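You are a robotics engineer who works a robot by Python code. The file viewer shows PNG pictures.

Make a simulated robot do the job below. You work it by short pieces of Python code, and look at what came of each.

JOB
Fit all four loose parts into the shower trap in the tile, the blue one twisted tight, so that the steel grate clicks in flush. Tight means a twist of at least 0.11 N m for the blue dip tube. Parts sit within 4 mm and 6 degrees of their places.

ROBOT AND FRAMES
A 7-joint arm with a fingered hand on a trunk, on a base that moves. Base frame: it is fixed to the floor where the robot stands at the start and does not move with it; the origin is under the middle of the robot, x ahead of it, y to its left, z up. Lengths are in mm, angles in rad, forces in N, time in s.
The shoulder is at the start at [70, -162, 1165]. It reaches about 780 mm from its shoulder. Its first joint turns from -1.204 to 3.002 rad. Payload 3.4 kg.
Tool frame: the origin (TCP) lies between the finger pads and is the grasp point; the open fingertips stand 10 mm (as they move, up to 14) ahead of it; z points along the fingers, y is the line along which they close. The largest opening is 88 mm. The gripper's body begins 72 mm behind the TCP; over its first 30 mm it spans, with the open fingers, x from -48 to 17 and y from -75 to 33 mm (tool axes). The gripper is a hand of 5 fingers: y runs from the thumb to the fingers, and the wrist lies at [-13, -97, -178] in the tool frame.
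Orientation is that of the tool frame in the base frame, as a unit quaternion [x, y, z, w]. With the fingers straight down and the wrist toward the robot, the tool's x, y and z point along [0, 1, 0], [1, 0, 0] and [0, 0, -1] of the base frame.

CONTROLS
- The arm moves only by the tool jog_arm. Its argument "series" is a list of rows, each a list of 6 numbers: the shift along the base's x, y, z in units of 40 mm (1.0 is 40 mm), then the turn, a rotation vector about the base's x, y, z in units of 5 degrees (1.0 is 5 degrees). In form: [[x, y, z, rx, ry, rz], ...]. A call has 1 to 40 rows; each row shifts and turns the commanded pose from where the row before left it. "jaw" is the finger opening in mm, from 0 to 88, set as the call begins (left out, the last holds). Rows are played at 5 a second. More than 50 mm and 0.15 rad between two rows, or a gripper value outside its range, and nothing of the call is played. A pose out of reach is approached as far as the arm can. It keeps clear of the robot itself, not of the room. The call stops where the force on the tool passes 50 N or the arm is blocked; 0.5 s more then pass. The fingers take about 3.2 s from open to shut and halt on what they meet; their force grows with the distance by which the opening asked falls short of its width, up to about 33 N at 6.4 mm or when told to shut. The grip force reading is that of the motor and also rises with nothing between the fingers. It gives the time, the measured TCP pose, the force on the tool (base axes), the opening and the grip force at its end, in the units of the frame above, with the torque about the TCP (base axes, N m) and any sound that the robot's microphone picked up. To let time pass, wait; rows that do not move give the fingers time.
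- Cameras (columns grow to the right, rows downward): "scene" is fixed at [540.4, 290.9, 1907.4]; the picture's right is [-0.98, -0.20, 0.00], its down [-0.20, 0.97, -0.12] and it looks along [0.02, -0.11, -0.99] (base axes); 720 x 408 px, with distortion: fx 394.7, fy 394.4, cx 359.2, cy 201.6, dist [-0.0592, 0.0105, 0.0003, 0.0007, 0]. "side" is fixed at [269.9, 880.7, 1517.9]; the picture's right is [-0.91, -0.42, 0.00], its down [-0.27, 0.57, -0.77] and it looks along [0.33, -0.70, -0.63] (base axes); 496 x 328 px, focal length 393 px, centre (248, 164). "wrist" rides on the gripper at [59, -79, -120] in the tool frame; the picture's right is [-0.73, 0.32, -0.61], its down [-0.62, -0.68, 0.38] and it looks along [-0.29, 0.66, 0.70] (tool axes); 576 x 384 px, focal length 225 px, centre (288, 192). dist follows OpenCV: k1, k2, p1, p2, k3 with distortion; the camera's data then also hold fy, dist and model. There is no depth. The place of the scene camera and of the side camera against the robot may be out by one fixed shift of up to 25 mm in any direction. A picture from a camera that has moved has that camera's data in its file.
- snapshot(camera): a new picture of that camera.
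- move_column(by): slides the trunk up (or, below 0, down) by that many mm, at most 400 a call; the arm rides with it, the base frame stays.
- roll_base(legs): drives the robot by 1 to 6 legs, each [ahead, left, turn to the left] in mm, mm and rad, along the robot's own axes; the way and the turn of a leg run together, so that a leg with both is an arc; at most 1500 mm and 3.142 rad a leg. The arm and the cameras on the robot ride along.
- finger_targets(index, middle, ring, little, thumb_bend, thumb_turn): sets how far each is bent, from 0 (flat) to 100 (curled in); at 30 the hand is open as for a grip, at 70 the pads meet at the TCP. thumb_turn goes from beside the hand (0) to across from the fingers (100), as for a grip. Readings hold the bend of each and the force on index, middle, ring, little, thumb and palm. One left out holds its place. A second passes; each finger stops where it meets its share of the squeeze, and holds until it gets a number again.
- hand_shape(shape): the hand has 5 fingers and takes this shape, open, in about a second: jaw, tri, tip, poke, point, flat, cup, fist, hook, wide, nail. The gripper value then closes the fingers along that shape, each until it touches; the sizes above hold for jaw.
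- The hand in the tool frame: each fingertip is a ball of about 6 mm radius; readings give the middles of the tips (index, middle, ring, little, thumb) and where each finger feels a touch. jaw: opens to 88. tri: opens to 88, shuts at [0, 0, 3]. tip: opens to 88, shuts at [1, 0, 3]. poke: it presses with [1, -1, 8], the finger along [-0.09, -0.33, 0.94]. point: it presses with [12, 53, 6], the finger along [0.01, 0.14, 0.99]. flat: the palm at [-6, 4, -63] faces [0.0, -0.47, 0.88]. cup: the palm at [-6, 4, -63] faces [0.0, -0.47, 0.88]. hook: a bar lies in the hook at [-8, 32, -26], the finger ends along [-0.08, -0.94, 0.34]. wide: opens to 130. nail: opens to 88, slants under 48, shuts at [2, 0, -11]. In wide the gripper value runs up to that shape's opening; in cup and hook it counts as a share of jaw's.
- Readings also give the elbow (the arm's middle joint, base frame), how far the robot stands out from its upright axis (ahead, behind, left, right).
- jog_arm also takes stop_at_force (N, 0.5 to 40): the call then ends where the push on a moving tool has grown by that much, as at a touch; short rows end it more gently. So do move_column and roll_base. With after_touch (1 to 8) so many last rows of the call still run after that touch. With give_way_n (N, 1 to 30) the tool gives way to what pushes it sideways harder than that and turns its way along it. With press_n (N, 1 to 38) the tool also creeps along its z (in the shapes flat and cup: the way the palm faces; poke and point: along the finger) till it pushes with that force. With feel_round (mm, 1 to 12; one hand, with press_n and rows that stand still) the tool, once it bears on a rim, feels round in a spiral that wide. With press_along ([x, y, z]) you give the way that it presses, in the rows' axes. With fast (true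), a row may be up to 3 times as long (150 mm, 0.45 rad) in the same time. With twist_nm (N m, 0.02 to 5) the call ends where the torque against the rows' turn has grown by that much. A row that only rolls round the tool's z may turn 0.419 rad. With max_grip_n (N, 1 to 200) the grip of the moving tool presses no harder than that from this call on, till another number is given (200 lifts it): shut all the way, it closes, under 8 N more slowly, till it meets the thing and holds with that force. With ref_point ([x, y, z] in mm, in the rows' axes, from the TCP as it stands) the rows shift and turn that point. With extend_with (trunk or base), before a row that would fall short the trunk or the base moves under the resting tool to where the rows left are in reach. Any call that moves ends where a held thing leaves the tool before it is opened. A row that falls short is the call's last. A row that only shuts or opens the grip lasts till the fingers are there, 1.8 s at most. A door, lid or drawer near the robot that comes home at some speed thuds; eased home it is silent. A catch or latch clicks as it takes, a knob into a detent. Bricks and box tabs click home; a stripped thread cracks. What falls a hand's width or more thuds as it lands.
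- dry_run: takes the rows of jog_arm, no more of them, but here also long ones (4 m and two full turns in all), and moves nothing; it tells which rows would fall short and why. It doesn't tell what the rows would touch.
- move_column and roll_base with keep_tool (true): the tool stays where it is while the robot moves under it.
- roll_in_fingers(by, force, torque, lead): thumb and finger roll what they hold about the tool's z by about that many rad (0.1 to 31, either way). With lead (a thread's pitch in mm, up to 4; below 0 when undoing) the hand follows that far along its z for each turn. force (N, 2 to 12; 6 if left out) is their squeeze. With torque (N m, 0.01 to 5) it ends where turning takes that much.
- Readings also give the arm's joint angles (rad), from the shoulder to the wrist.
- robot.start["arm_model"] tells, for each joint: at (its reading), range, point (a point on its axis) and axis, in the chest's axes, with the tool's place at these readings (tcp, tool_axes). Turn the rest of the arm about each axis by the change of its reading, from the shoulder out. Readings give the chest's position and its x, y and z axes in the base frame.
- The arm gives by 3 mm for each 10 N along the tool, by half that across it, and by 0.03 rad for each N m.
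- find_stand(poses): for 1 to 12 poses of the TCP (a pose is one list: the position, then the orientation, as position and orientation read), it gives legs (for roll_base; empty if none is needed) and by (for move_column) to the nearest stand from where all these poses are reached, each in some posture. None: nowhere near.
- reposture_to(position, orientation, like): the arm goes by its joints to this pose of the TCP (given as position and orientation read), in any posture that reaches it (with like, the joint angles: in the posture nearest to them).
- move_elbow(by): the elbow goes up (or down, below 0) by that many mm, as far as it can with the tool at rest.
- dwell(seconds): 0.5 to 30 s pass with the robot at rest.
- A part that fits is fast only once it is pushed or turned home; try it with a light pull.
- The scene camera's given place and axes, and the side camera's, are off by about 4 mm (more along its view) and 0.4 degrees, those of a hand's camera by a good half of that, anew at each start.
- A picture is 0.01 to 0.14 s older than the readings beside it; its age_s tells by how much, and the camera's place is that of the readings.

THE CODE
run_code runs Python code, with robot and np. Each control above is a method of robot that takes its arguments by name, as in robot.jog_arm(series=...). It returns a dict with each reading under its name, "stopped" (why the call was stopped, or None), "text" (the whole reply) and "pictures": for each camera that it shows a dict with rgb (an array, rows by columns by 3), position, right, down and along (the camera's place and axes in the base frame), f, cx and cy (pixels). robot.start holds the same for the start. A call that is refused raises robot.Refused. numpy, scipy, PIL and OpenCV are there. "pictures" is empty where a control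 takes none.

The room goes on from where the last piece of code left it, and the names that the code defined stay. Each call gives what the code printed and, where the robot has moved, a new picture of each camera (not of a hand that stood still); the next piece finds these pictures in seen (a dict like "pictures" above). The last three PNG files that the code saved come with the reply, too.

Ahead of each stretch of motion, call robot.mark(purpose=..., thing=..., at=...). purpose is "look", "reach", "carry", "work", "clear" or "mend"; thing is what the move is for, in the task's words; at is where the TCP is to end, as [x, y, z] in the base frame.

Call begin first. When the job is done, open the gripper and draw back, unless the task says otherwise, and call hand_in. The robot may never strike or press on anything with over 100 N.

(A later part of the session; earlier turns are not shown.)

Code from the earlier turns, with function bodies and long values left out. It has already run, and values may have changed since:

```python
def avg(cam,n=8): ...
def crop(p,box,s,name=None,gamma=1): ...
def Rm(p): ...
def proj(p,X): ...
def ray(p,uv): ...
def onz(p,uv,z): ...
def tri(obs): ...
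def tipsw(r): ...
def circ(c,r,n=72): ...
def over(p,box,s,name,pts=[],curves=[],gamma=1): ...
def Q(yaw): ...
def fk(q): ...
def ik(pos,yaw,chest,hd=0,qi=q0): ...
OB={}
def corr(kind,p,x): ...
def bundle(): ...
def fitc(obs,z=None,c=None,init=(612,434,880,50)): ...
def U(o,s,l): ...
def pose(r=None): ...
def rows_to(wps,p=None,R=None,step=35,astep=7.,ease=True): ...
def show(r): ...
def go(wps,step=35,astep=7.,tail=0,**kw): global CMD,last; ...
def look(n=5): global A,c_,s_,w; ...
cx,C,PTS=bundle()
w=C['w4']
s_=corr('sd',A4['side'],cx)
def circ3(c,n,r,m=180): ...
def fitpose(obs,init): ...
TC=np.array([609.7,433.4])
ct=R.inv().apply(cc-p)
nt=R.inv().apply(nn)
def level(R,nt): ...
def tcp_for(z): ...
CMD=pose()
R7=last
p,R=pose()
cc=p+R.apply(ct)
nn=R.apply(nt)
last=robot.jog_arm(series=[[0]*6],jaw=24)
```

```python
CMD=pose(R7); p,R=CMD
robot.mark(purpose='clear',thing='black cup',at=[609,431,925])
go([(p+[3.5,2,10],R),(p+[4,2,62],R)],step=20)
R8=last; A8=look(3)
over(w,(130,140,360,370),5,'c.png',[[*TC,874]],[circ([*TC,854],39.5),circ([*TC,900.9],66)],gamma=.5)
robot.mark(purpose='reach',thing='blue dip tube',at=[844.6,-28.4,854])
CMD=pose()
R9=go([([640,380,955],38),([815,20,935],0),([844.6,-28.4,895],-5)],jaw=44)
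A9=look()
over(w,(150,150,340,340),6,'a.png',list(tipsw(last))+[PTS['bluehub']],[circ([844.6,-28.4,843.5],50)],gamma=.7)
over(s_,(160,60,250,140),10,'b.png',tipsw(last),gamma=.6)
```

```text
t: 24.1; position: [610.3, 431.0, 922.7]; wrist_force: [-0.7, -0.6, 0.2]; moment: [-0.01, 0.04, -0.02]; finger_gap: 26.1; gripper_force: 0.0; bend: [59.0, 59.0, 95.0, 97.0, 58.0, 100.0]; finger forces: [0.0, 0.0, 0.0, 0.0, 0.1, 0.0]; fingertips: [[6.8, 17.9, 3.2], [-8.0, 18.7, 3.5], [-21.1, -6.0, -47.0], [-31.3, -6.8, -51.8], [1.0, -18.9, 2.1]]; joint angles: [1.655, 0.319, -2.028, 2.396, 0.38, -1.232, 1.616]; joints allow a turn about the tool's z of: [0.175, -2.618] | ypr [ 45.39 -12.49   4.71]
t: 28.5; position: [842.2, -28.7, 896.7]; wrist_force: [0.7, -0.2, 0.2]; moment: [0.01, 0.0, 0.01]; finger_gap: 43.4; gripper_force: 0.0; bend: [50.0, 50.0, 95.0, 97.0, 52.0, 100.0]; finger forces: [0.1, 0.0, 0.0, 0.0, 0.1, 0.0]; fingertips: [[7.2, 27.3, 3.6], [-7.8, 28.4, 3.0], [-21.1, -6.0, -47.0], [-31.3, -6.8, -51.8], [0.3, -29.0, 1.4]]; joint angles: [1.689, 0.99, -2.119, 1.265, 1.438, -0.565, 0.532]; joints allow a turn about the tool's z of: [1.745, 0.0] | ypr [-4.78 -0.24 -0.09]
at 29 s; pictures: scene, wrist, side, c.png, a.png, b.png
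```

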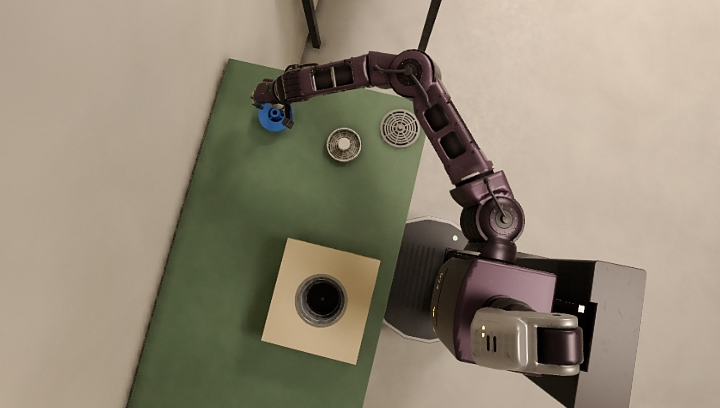

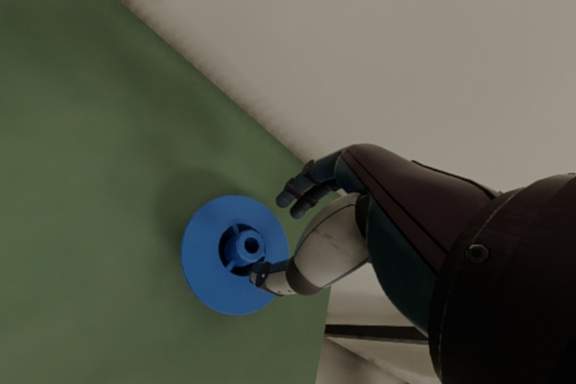

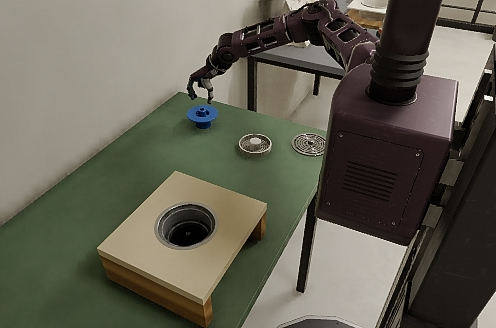

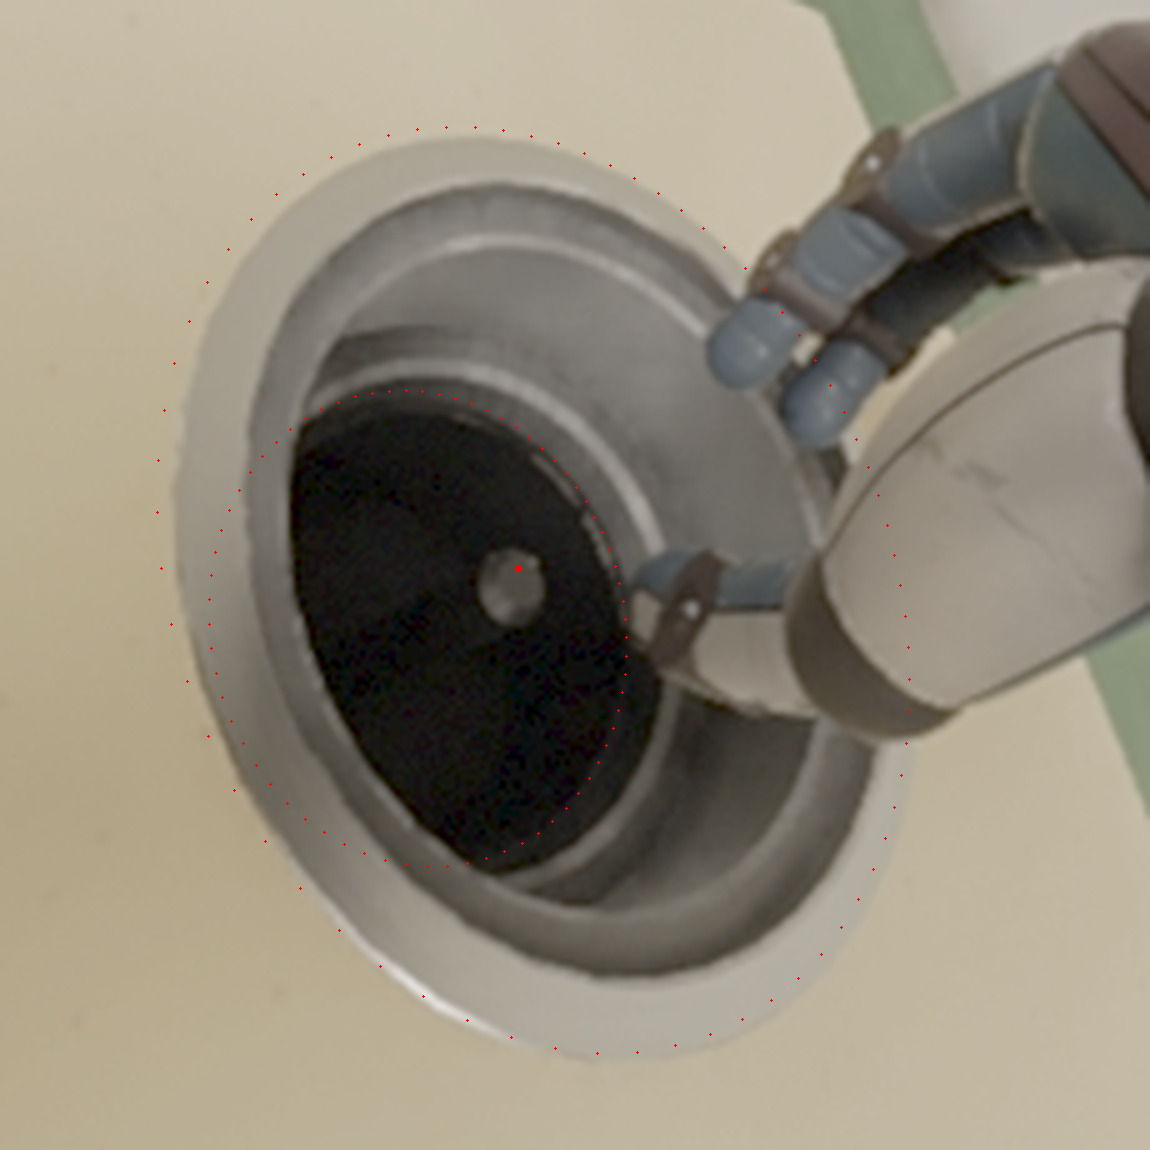

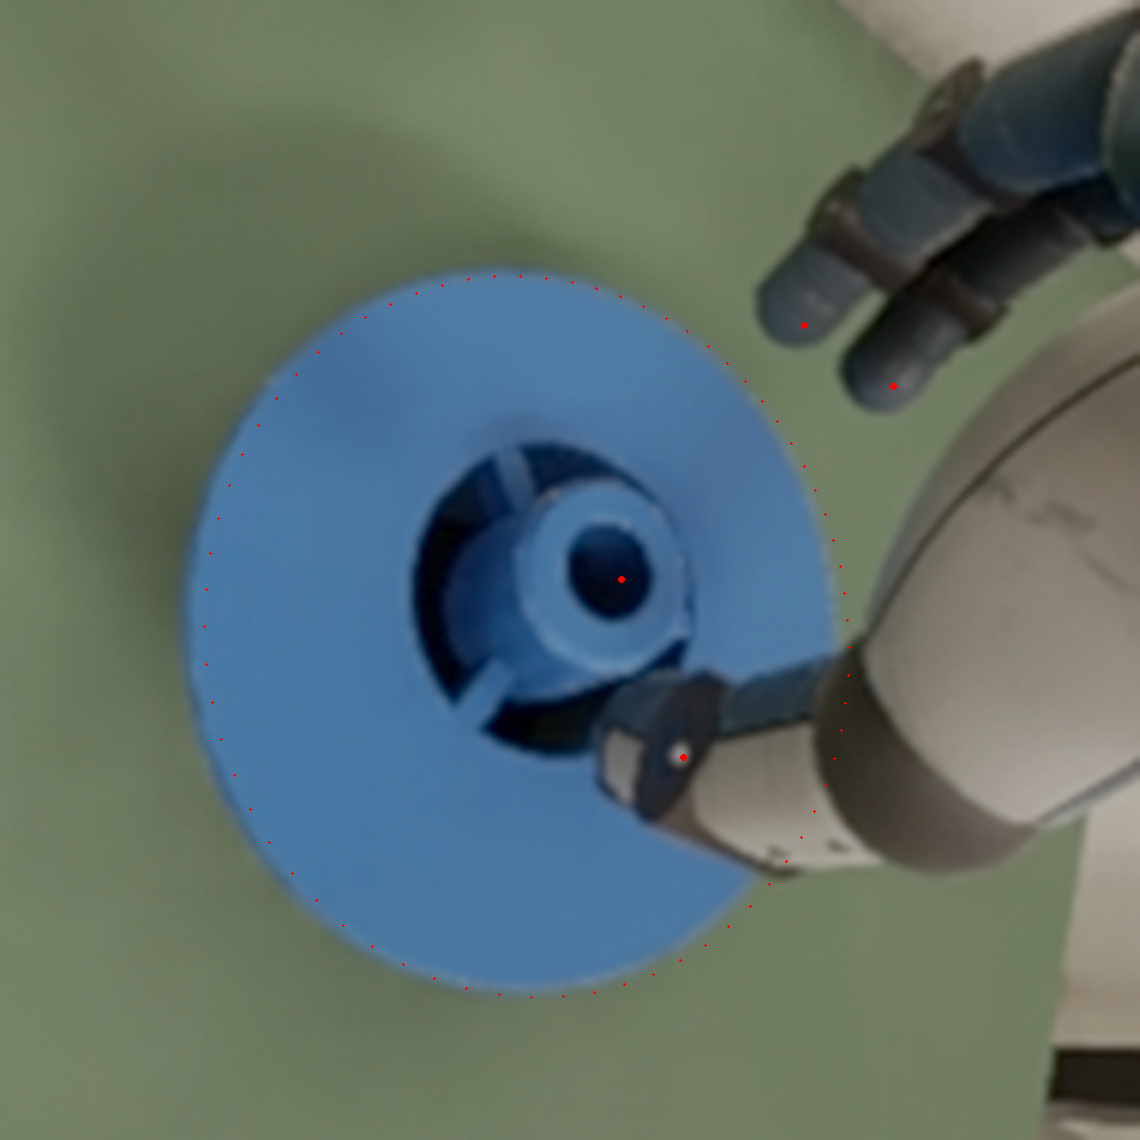

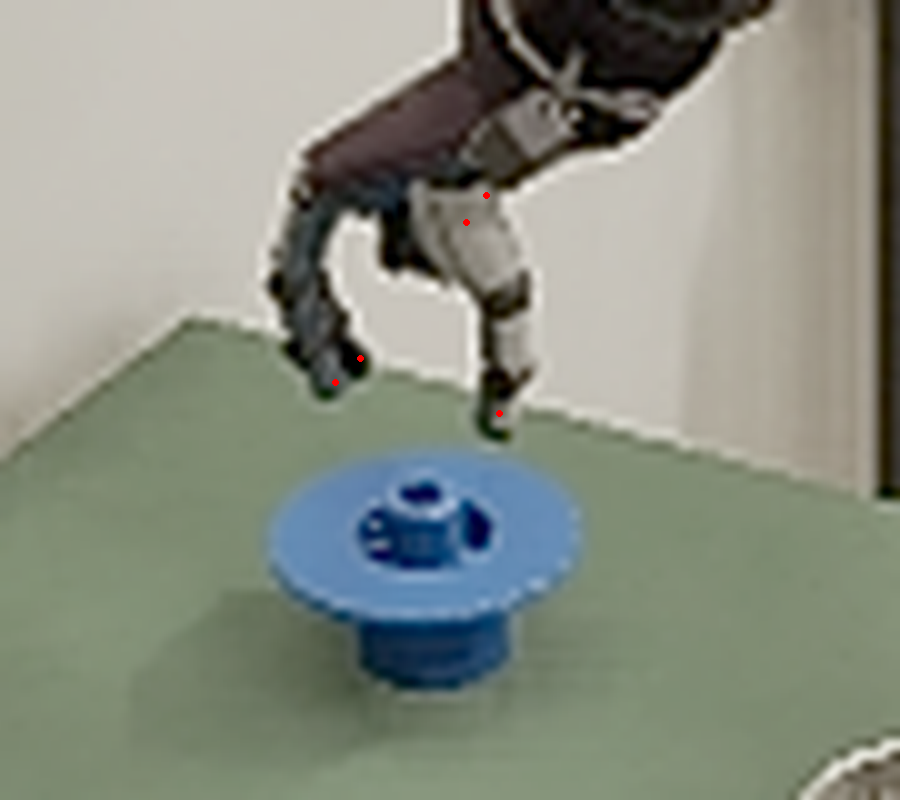

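```python
fl=U((150,150),6,[(188,620),(505,266),(530,995),(836,620),(268,383),(740,368),(290,880),(750,878)])
print('flange',fitc([(w,fl)],z=843.5,init=(845,-28,843,50)))
hubu=U((150,150),6,[(516,570),(598,478),(689,585),(612,672),(545,502),(665,510),(545,640)])
print('hub',fitc([(w,hubu)],z=857,init=(845,-28,857,12)))
print('hole',fitc([(w,U((150,150),6,[(567,568),(605,524),(653,578),(613,620)]))],z=857,init=(845,-28,857,6)))
print('tube',fitc([(w,U((150,150),6,[(412,590),(540,441),(696,600),(555,757),(445,485),(450,702)]))],z=843.5,init=(845,-28,843,20)))
print(tri([(w,np.array([150+610/6,150+572/6])),(C['sc'],np.array(OB['bluehub']['sc'])),(C['sd'],np.array(OB['bluehub']['sd']))]))
over(c_,(285,265,355,335),14,'a.png',[[*TC,874]],[circ([*TC,900.5],66)],gamma=.45)
over(s_,(145,190,230,260),12,'b.png',[[*TC,874]],[circ([*TC,900.5],66),circ([*TC,854],39.5)],gamma=.45)
```

```text
flange (array([845.13, -26.  , 843.5 ,  50.14]), 0.53)
hub (array([844.31, -25.98, 857.  ,  13.15]), 0.15)
hole (array([844.69, -26.4 , 857.  ,   6.57]), 0.04)
tube (array([844.77, -26.15, 843.5 ,  22.42]), 0.14)
(array([844.16, -27.08, 858.41]), [array([1.5, 0.5]), array([0. , 0.4]), array([-0.1,  0.1])])
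at 29 s; pictures: a.png, b.png
```

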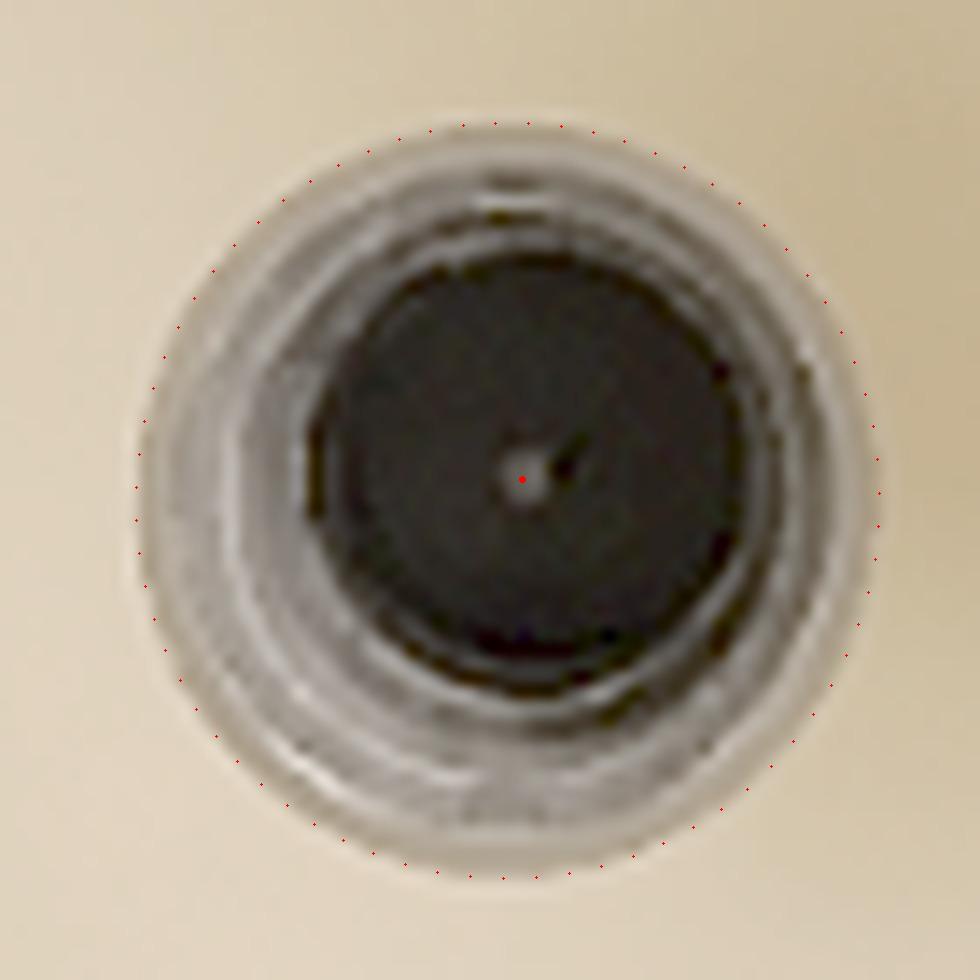

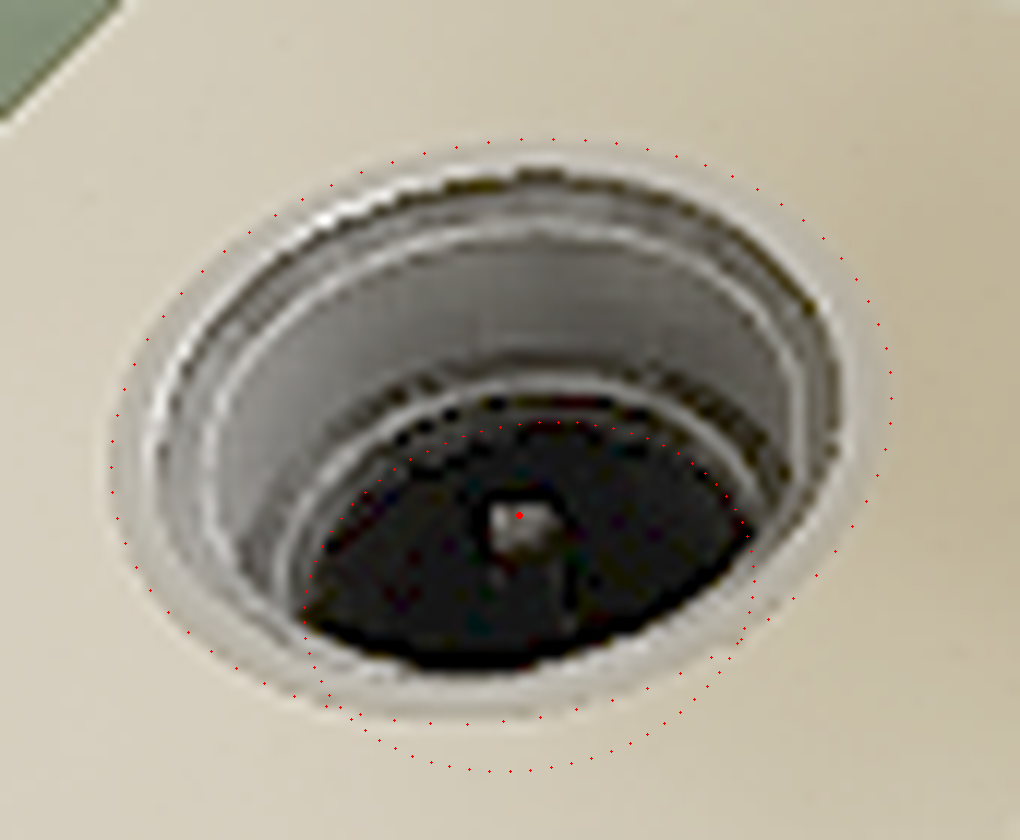

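```python
CMD=pose()
robot.mark(purpose='reach',thing='blue dip tube',at=[845,-26.3,854])
go([([845,-26.3,868],-5),([845,-26.3,854],-5)],step=14,jaw=38)
print(last['finger forces'])
```

```text
t: 29.8; position: [846.9, -27.1, 853.4]; wrist_force: [0.7, -0.3, -0.1]; moment: [0.02, -0.05, 0.01]; finger_gap: 37.8; gripper_force: 0.0; bend: [53.0, 53.0, 95.0, 96.0, 51.0, 100.0]; finger forces: [0.3, 0.1, 0.0, 0.0, 0.0, 0.1]; fingertips: [[7.1, 25.3, 2.6], [-8.1, 25.1, 3.1], [-20.7, -6.7, -45.8], [-30.3, -7.0, -51.9], [-0.2, -25.2, 2.3]]; joint angles: [1.573, 0.937, -2.105, 1.176, 1.44, -0.485, 0.531]; joints allow a turn about the tool's z of: [0.0, 0.0] | ypr [-4.94  0.33 -0.15]
[0.3, 0.1, 0.0, 0.0, 0.0, 0.1]
at 30 s; pictures: scene, wrist, side
```

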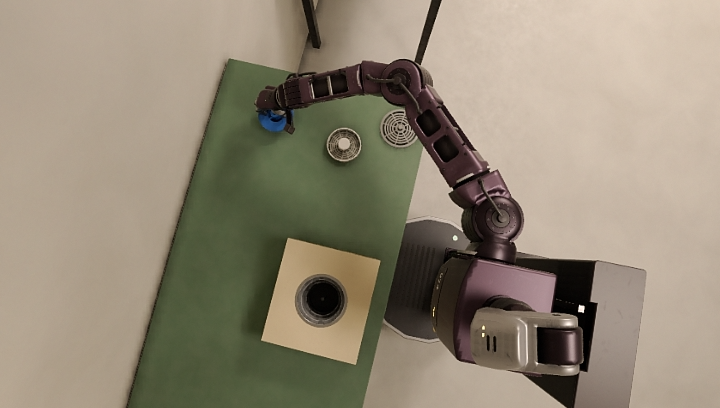

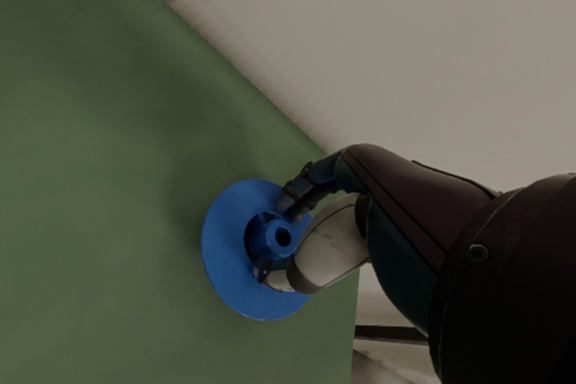

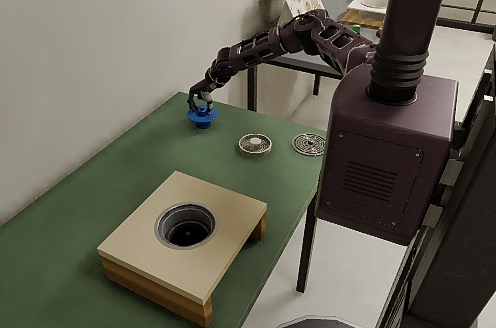

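```python
A10=look(3); R10=last
over(w,(190,165,340,330),6,'a.png',list(tipsw(last)),[circ([844.7,-26.2,843.5],50),circ([844.7,-26.2,857],13.1)],gamma=.6)
last=robot.jog_arm(series=[[-.8/40,0,.5/40,0,0,0],[0]*6,[0]*6],jaw=0,max_grip_n=14); show(last); R11=last
A11=look(4)
over(w,(190,165,340,330),6,'b.png',list(tipsw(last)),[circ([844.7,-26.2,843.5],50),circ([844.7,-26.2,857],13.1)],gamma=.6)
```

```text
t: 32.0; position: [845.7, -25.1, 853.5]; wrist_force: [-0.4, 0.4, 1.1]; mean force: [-0.11, 0.24, 0.07]; moment: [0.01, -0.02, 0.01]; finger_gap: 19.0; gripper_force: 11.8; bend: [63.0, 62.0, 100.0, 100.0, 60.0, 100.0]; finger forces: [4.8, 5.2, 0.1, 0.0, 10.0, 0.1]; fingertips: [[8.3, 13.8, 3.2], [-6.5, 14.9, 2.8], [-20.1, -6.4, -53.3], [-30.0, -6.1, -58.6], [-0.1, -16.3, 2.0]]; touch: [[6.0, 10.5, 2.8], [-4.9, 12.0, 2.8], -, -, [0.5, -11.6, 2.1]]; joint angles: [1.574, 0.937, -2.105, 1.183, 1.433, -0.487, 0.539]; joints allow a turn about the tool's z of: [0.0, 0.0] | ypr [-4.94  0.33 -0.15]
at 32 s; pictures: scene, wrist, side, a.png, b.png
```

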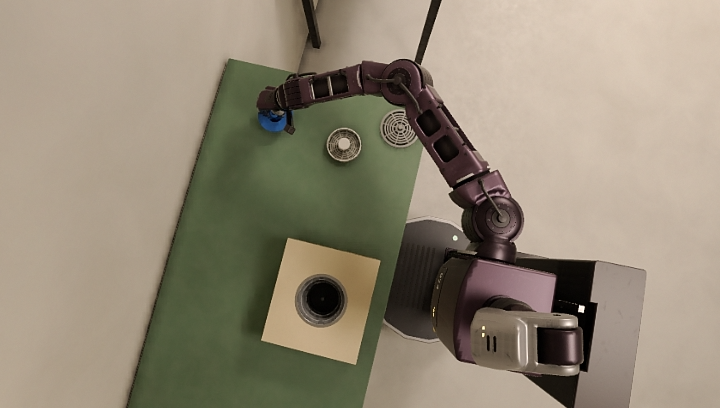

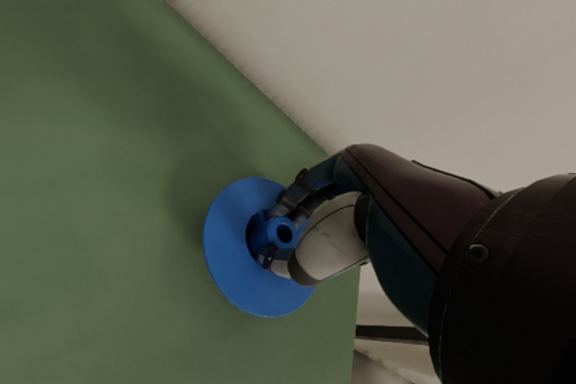

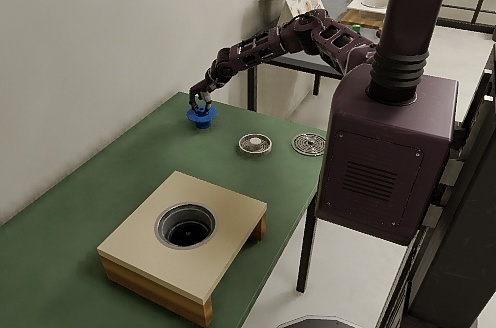

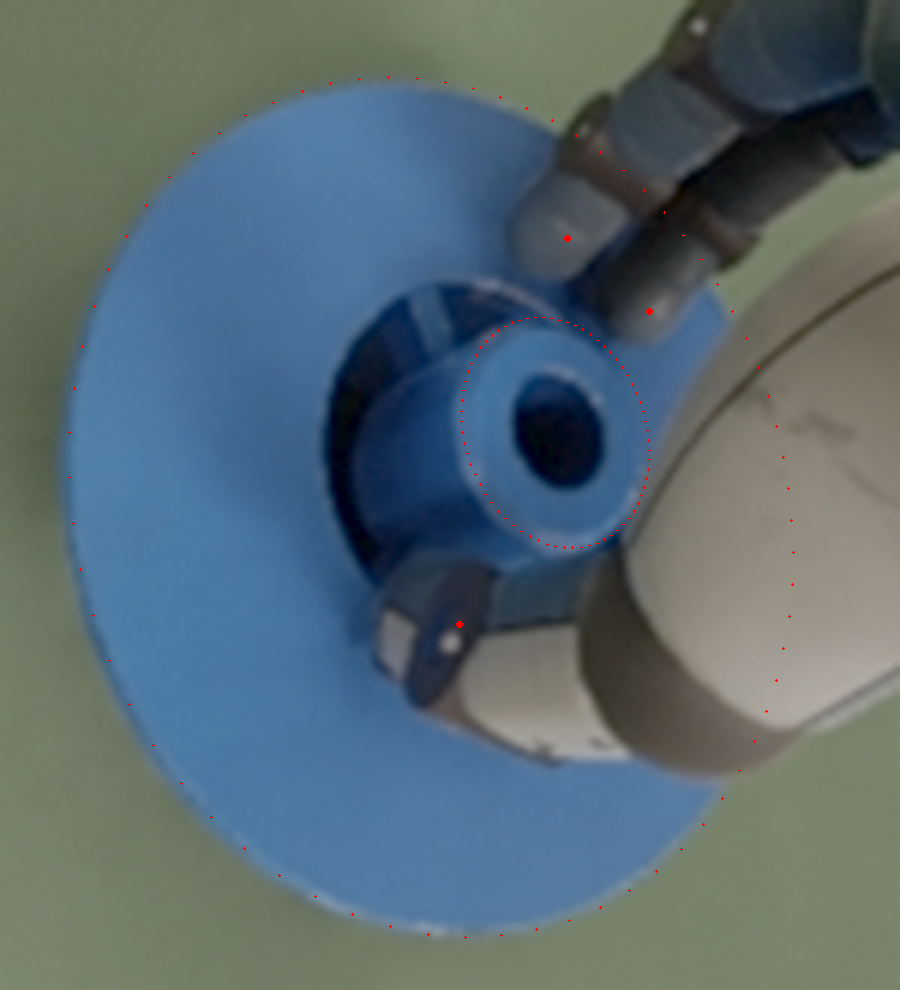

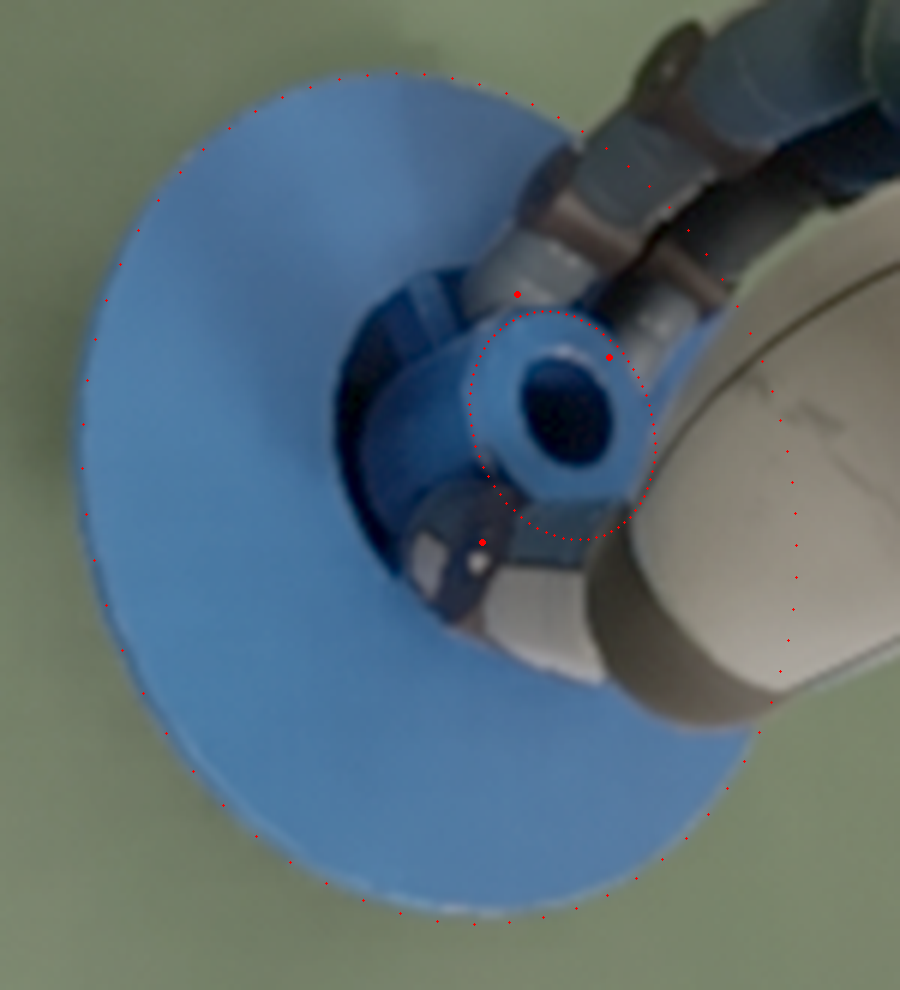

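```python
CMD=pose()
for y0,y1 in [(90,0),(110,0),(120,-20)]:
    rows,_=rows_to([([845,-25,900],-5),([815,30,975],5),([635,385,985],y0-12),([*TC,960],y0),([*TC,875],y0),([*TC,875],y1)],step=80,astep=12,ease=False)
    print(y0,y1,len(rows),robot.dry_run(series=rows)['text'])
for y in [120,100,80,60,40,20,0,-20]:
    q,e,el=ik([*TC,875],y,np.array(last['chest position'])); print(y,q,round(e,1),el)
```

```text
90 0 18 every row is in reach
fingertips at the last pose, as now bent (base frame): [[624.0, 440.0, 873.0], [625.0, 425.0, 873.0], [603.0, 411.0, 929.0], [603.0, 402.0, 934.0], [594.0, 432.0, 874.0]]
110 0 21 every row is in reach
fingertips at the last pose, as now bent (base frame): [[624.0, 440.0, 873.0], [625.0, 425.0, 873.0], [603.0, 411.0, 929.0], [603.0, 402.0, 934.0], [594.0, 432.0, 874.0]]
120 -20 25 every row is in reach
fingertips at the last pose, as now bent (base frame): [[626.0, 435.0, 872.0], [622.0, 421.0, 872.0], [597.0, 415.0, 928.0], [594.0, 406.0, 933.0], [595.0, 438.0, 873.0]]
120 [ 1.36  0.37 -1.69  1.76  1.82 -0.94 -0.87] 0.0 [ 602.69  106.01 1099.23]
100 [ 1.3   0.44 -1.65  1.91  1.48 -0.85 -0.33] 0.0 [ 592.07   83.98 1086.3 ]
80 [ 1.29  0.47 -1.67  2.05  1.08 -0.86  0.28] 0.0 [ 587.95   75.59 1083.56]
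60 [ 1.38  0.43 -1.8   2.16  0.74 -0.96  0.92] 0.0 [ 597.1    86.57 1102.63]
40 [ 1.56  0.28 -2.02  2.21  0.59 -1.12  1.57] 0.0 [ 615.16  128.49 1150.59]
20 [ 1.76  0.05 -2.19  2.21  0.67 -1.23  2.13] 0.0 [ 618.94  197.98 1206.09]
0 [ 1.87 -0.15 -2.25  2.14  0.92 -1.28  2.51] 0.1 [ 605.85  257.67 1236.41]
-20 [ 1.92 -0.28 -2.26  2.03  1.2  -1.3   2.74] 0.1 [ 591.01  296.53 1247.97]
at 32 s; pictures: scene, wrist, side
```

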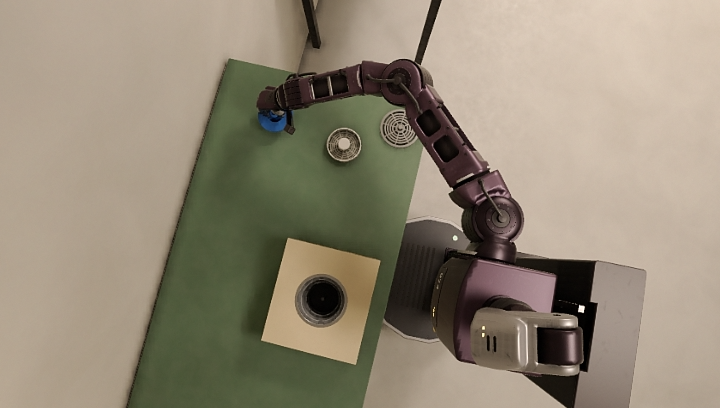

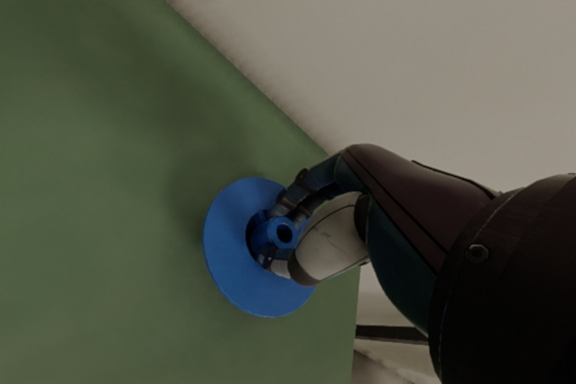

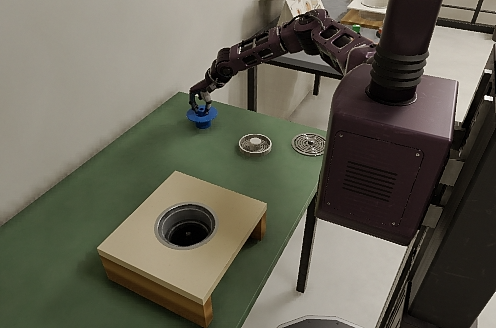

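```python
CMD=pose()
robot.mark(purpose='carry',thing='blue dip tube',at=[*TC,874])
R12=go([([843,-22,895],-3),([800,60,960],18),([720,220,985],60),([635,385,982],100),([*TC,966],110),([*TC,948],110)],step=30,astep=7.5)
A12=look(); p,R=pose()
over(w,(140,150,360,370),5,'a.png',[],[circ(p+[0,0,-10],50),circ([*TC,900.5],66.1)],gamma=.6)
over(s_,(135,160,245,260),10,'b.png',[],[circ(p+[0,0,-10],50),circ([*TC,900.5],66.1)],gamma=.6)
```

```text
t: 36.7; position: [610.9, 433.6, 948.9]; wrist_force: [-0.1, -0.3, -0.5]; moment: [0.0, -0.01, 0.01]; finger_gap: 18.6; gripper_force: 13.8; bend: [63.0, 62.0, 100.0, 100.0, 60.0, 100.0]; finger forces: [6.9, 8.1, 0.0, 0.0, 12.8, 0.0]; fingertips: [[7.4, 13.2, 3.1], [-6.5, 14.9, 2.8], [-20.3, -3.7, -55.1], [-31.0, -4.3, -59.2], [-0.1, -16.3, 2.0]]; touch: [[4.3, 10.6, 2.7], [-5.2, 11.6, 2.6], -, -, [-0.3, -12.2, 1.7]]; joint angles: [1.667, 0.398, -1.817, 1.901, 1.957, -0.782, -0.614]; joints allow a turn about the tool's z of: [0.349, -1.571] | ypr [109.92   0.21  -0.15]
at 37 s; pictures: scene, wrist, side, a.png, b.png
```

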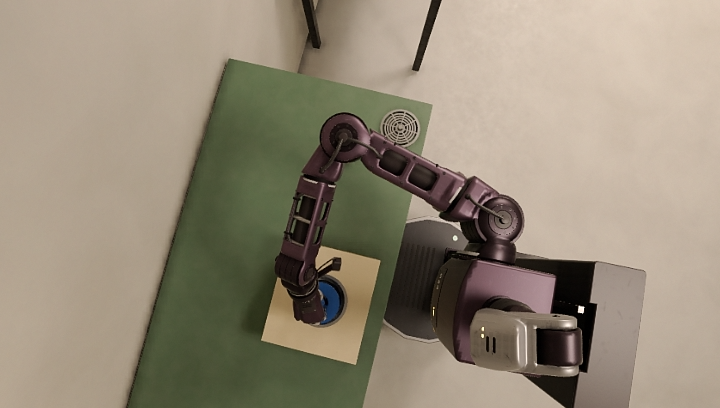

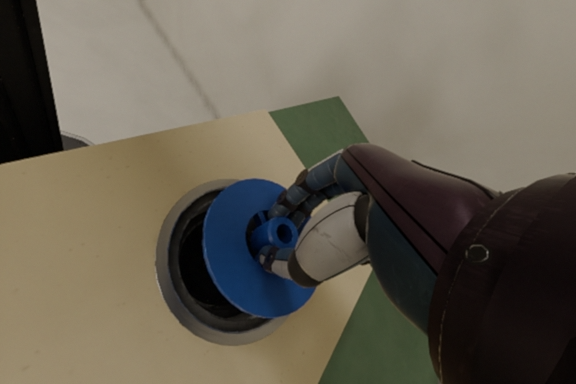

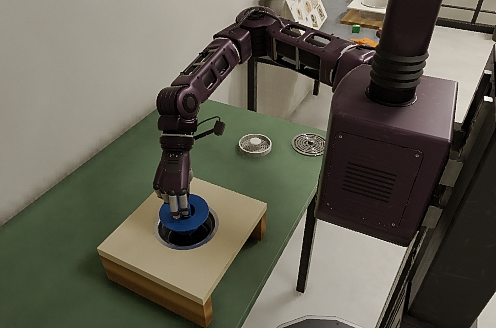

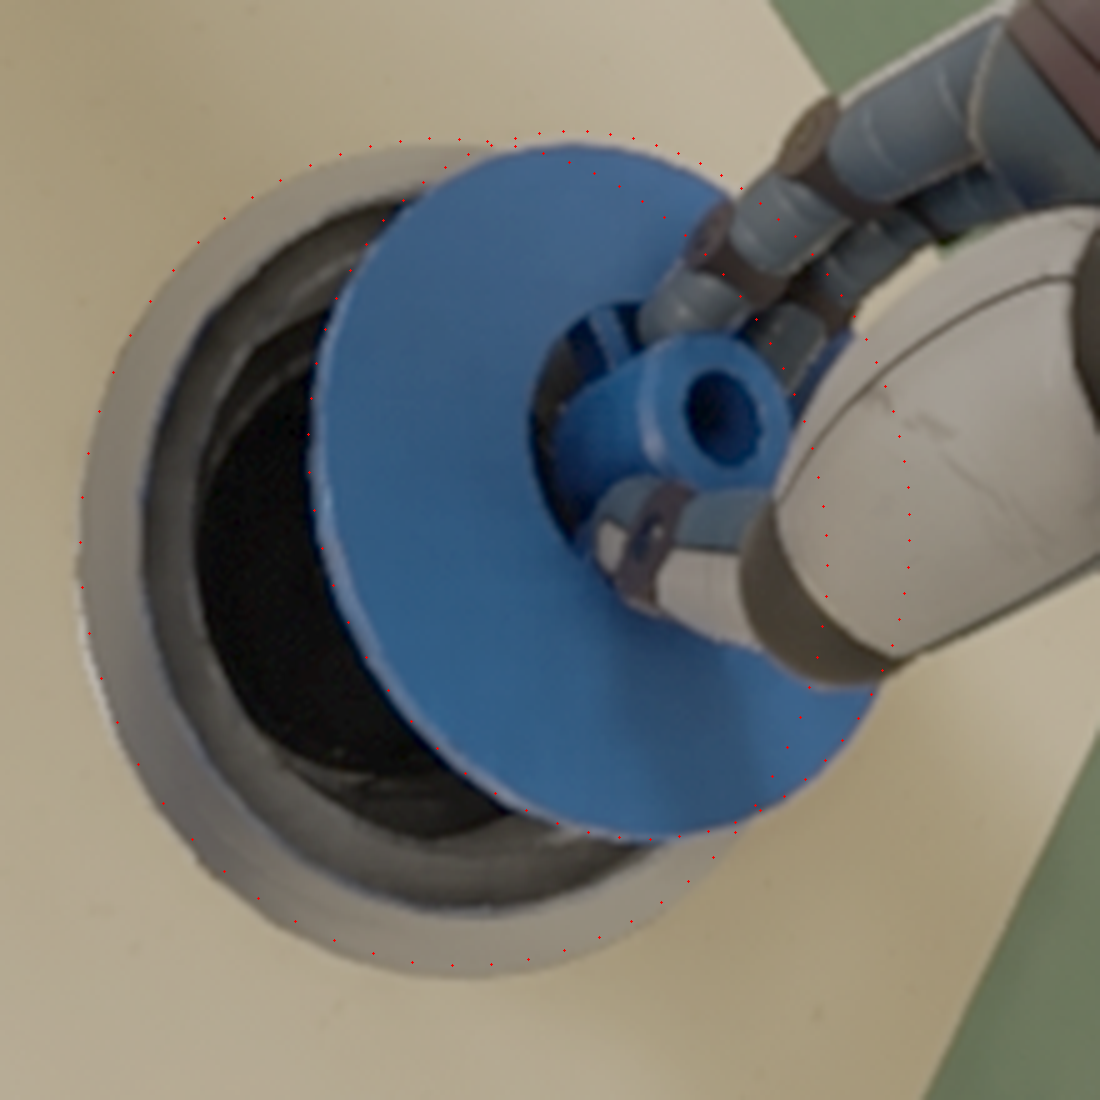

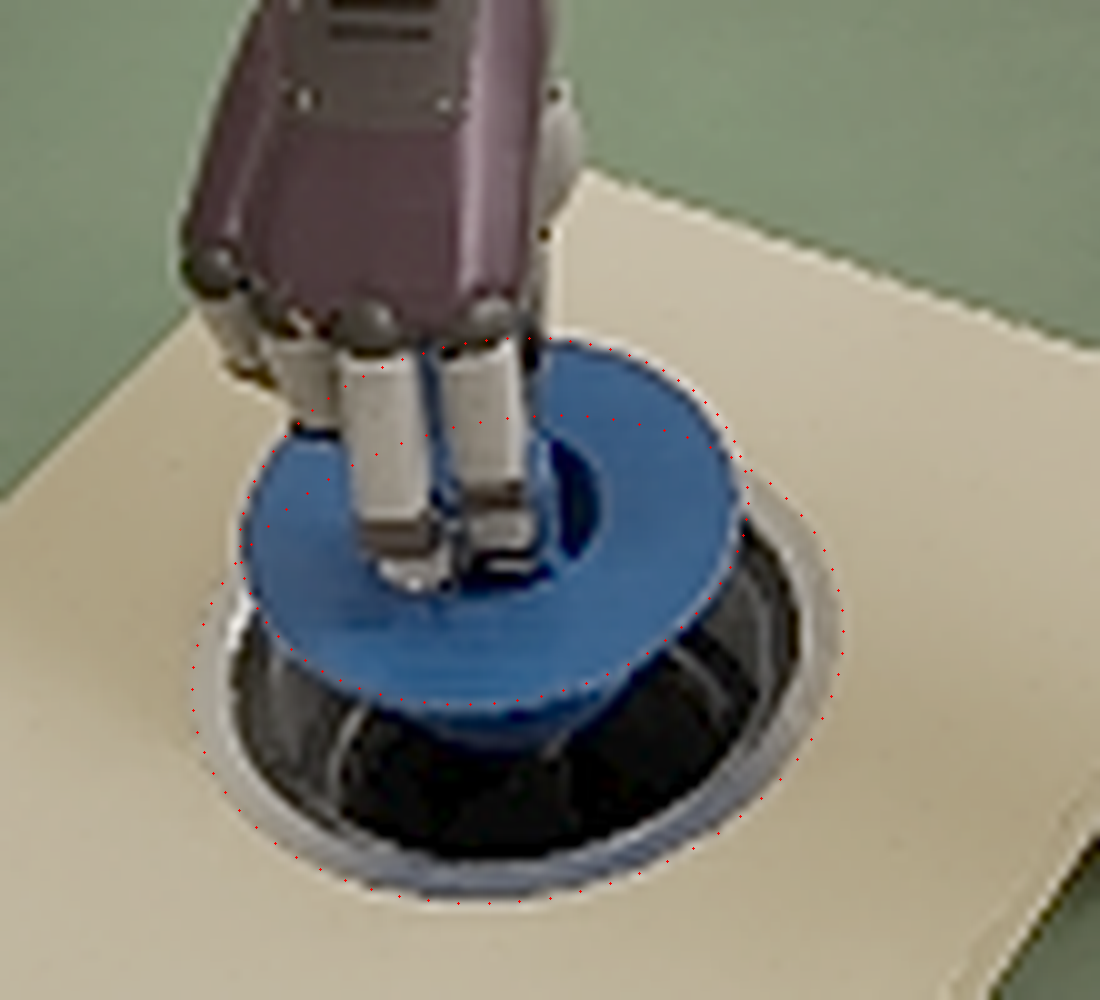

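```python
o=(140,150)
ring=U(o,5,[(77,570),(440,143),(465,979),(195,858),(125,345),(250,205),(700,885),(330,950),(610,945)])
tr=fitc([(w,ring)],z=900.5); print(tr, fitc([(w,ring)]))
flu=U(o,5,[(320,440),(575,143),(650,838),(878,692),(400,705),(520,802),(345,285),(440,182),(725,195),(800,787)])
print(fitc([(w,flu)],z=p[2]-10))
cb,nb=fitpose([(w,flu,0,49.5),(w,U(o,5,[(685,410),(717,370),(763,425),(731,466)]),13.5,6.55),(w,U(o,5,[(529,425),(550,345),(615,303),(552,515)]),0,22.4)],[*p[:2],p[2]-10,0,0])
print(p)
```

```text
(array([610.73, 432.77, 900.5 ,  66.45]), 0.11) (array([ 582.9 ,  338.1 , 1072.06,    0.2 ]), 0.01)
(array([611.77, 432.7 , 938.9 ,  49.02]), 0.57)
centre [611.41 433.06 939.85] n [-0.01  0.05  1.  ] tilt 2.8 rms 0.78
[610.9 433.6 948.9]
at 37 s; pictures: none, as the robot has not moved
```

```python
CMD=pose(); p,R=CMD
R13=go([(p+[-.8,0.2,-15],R),(p+[-.8,0.2,-82],R)],step=4,stop_at_force=4)
A13=look(); p,R=pose()
over(w,(170,110,420,370),4,'a.png',[],[circ(p+[0,0,-10],49),circ([*TC,900.5],66.1)],gamma=.6)
over(s_,(135,160,245,260),10,'b.png',[],[circ(p+[0,0,-10],49),circ([*TC,900.5],66.1)],gamma=.6)
```

```text
t: 41.4; position: [609.3, 431.7, 876.7]; wrist_force: [0.8, -0.4, 2.0]; moment: [0.02, -0.05, 0.0]; finger_gap: 18.2; gripper_force: 13.4; bend: [65.0, 62.0, 100.0, 100.0, 59.0, 100.0]; finger forces: [6.8, 7.1, 0.0, 0.0, 13.0, 0.0]; fingertips: [[8.0, 11.3, 2.6], [-6.5, 14.9, 2.8], [-20.3, -3.7, -55.1], [-31.0, -4.3, -59.2], [-0.5, -16.4, 2.1]]; touch: [[5.5, 9.1, 3.1], [-4.6, 12.2, 2.9], -, -, [0.6, -12.7, 1.5]]; joint angles: [1.518, 0.374, -1.901, 1.841, 1.826, -0.688, -0.654]; joints allow a turn about the tool's z of: [0.175, -2.094]; stopped in row 21: the force on the tool changed by as much as was asked; the commanded pose now lies on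 the row's line, as far along as the tool got | ypr [109.81   0.25   0.07]
at 41 s; pictures: scene, wrist, side, a.png, b.png
```

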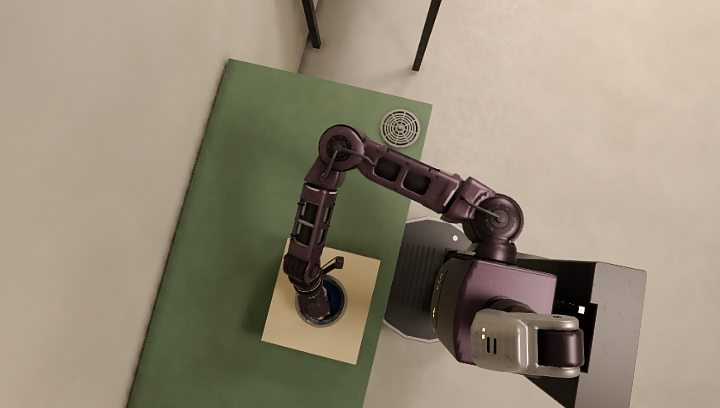

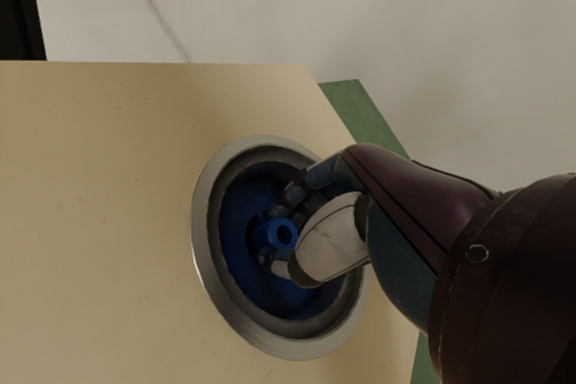

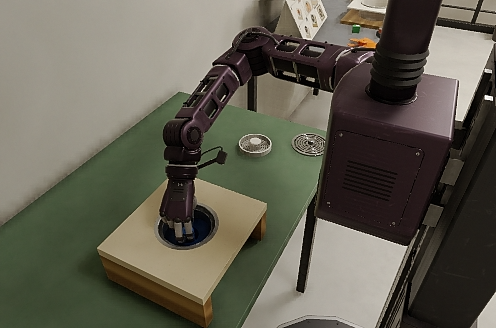

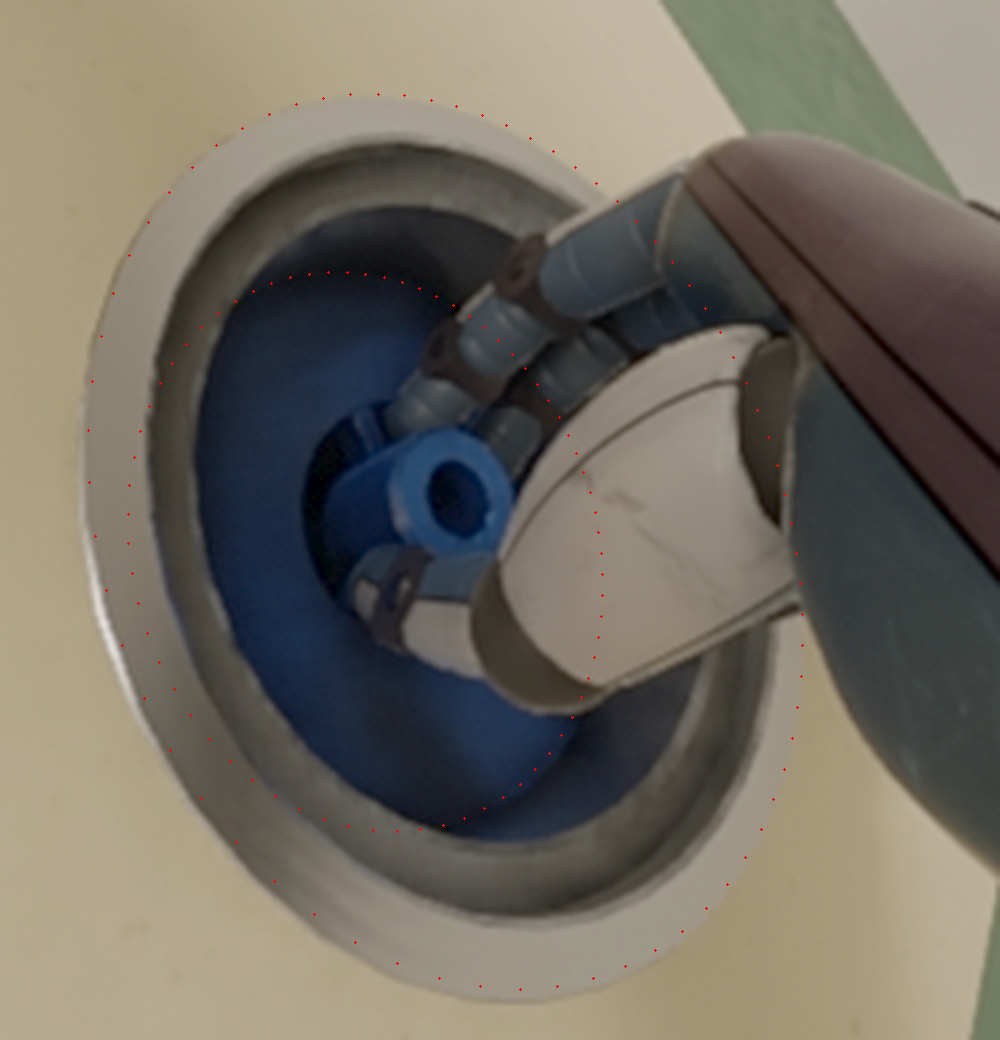

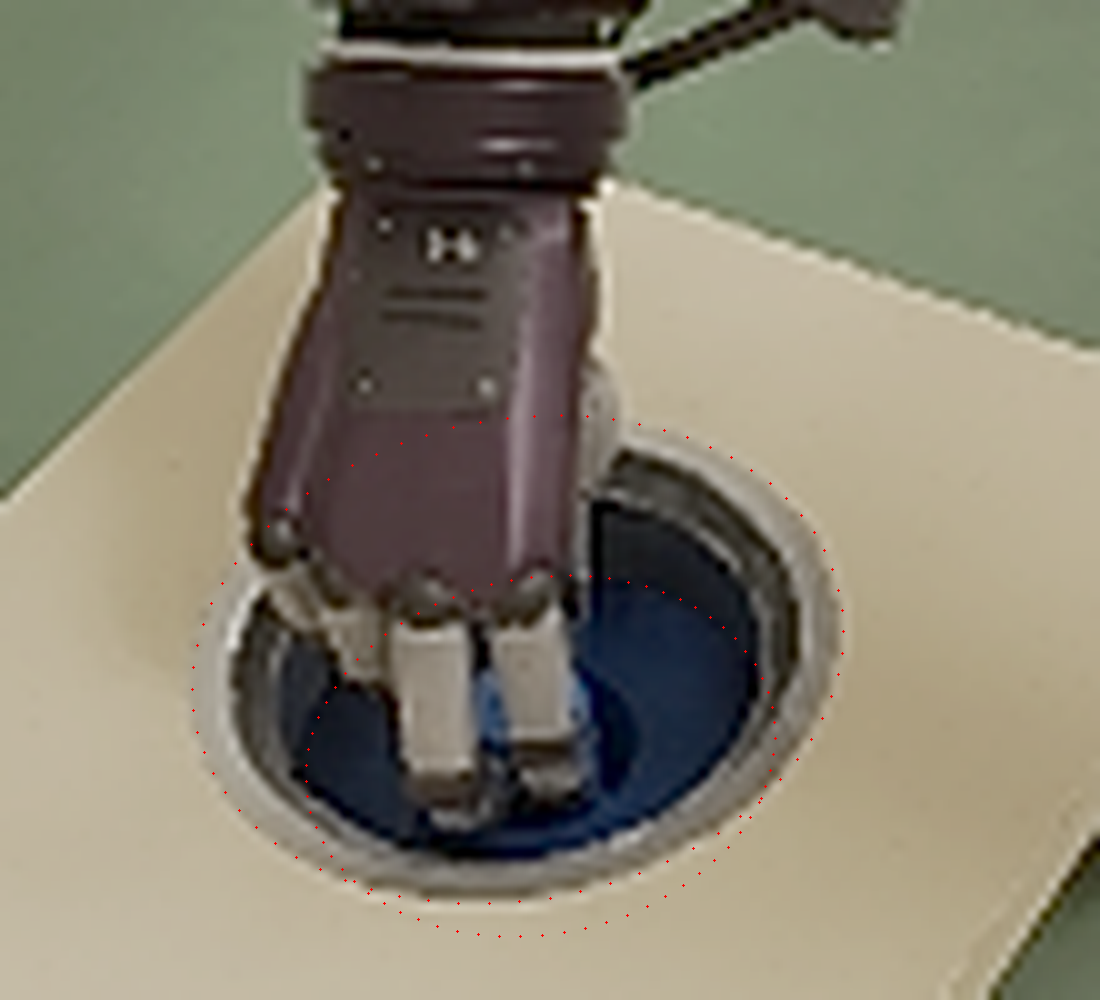

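```python
robot.mark(purpose='work',thing='blue dip tube',at=[609.5,432.5,875])
last=robot.jog_arm(series=[[0,0,0,0,0,-.4]]+[[0,0,0,0,0,-.8]]*24,press_n=4,twist_nm=0.15,max_grip_n=17); show(last); R14=last
A14=look(); p,R=pose()
over(w,(170,110,420,370),4,'a.png',[],[circ(p+[0,0,-10],49),circ([*TC,900.5],66.1)],gamma=.6)
```

```text
t: 46.9; position: [610.6, 432.1, 875.1]; wrist_force: [2.7, 1.9, 4.2]; moment: [0.02, -0.08, 0.04]; finger_gap: 18.2; gripper_force: 16.8; bend: [63.0, 62.0, 100.0, 100.0, 60.0, 100.0]; finger forces: [10.5, 9.7, 0.1, 0.0, 14.3, 0.1]; fingertips: [[6.8, 13.3, 3.1], [-7.9, 15.6, 4.0], [-20.3, -3.7, -55.1], [-31.0, -4.3, -59.2], [0.4, -15.8, 2.2]]; touch: [[4.8, 11.4, 2.7], [-5.6, 12.9, 3.5], -, -, [0.0, -12.1, 2.2]]; joint angles: [1.635, 0.075, -2.086, 2.194, 0.702, -1.429, 2.143]; joints allow a turn about the tool's z of: [1.222, -3.84] | ypr [11.61 -0.27  0.52]
at 47 s; pictures: scene, wrist, side, a.png
```

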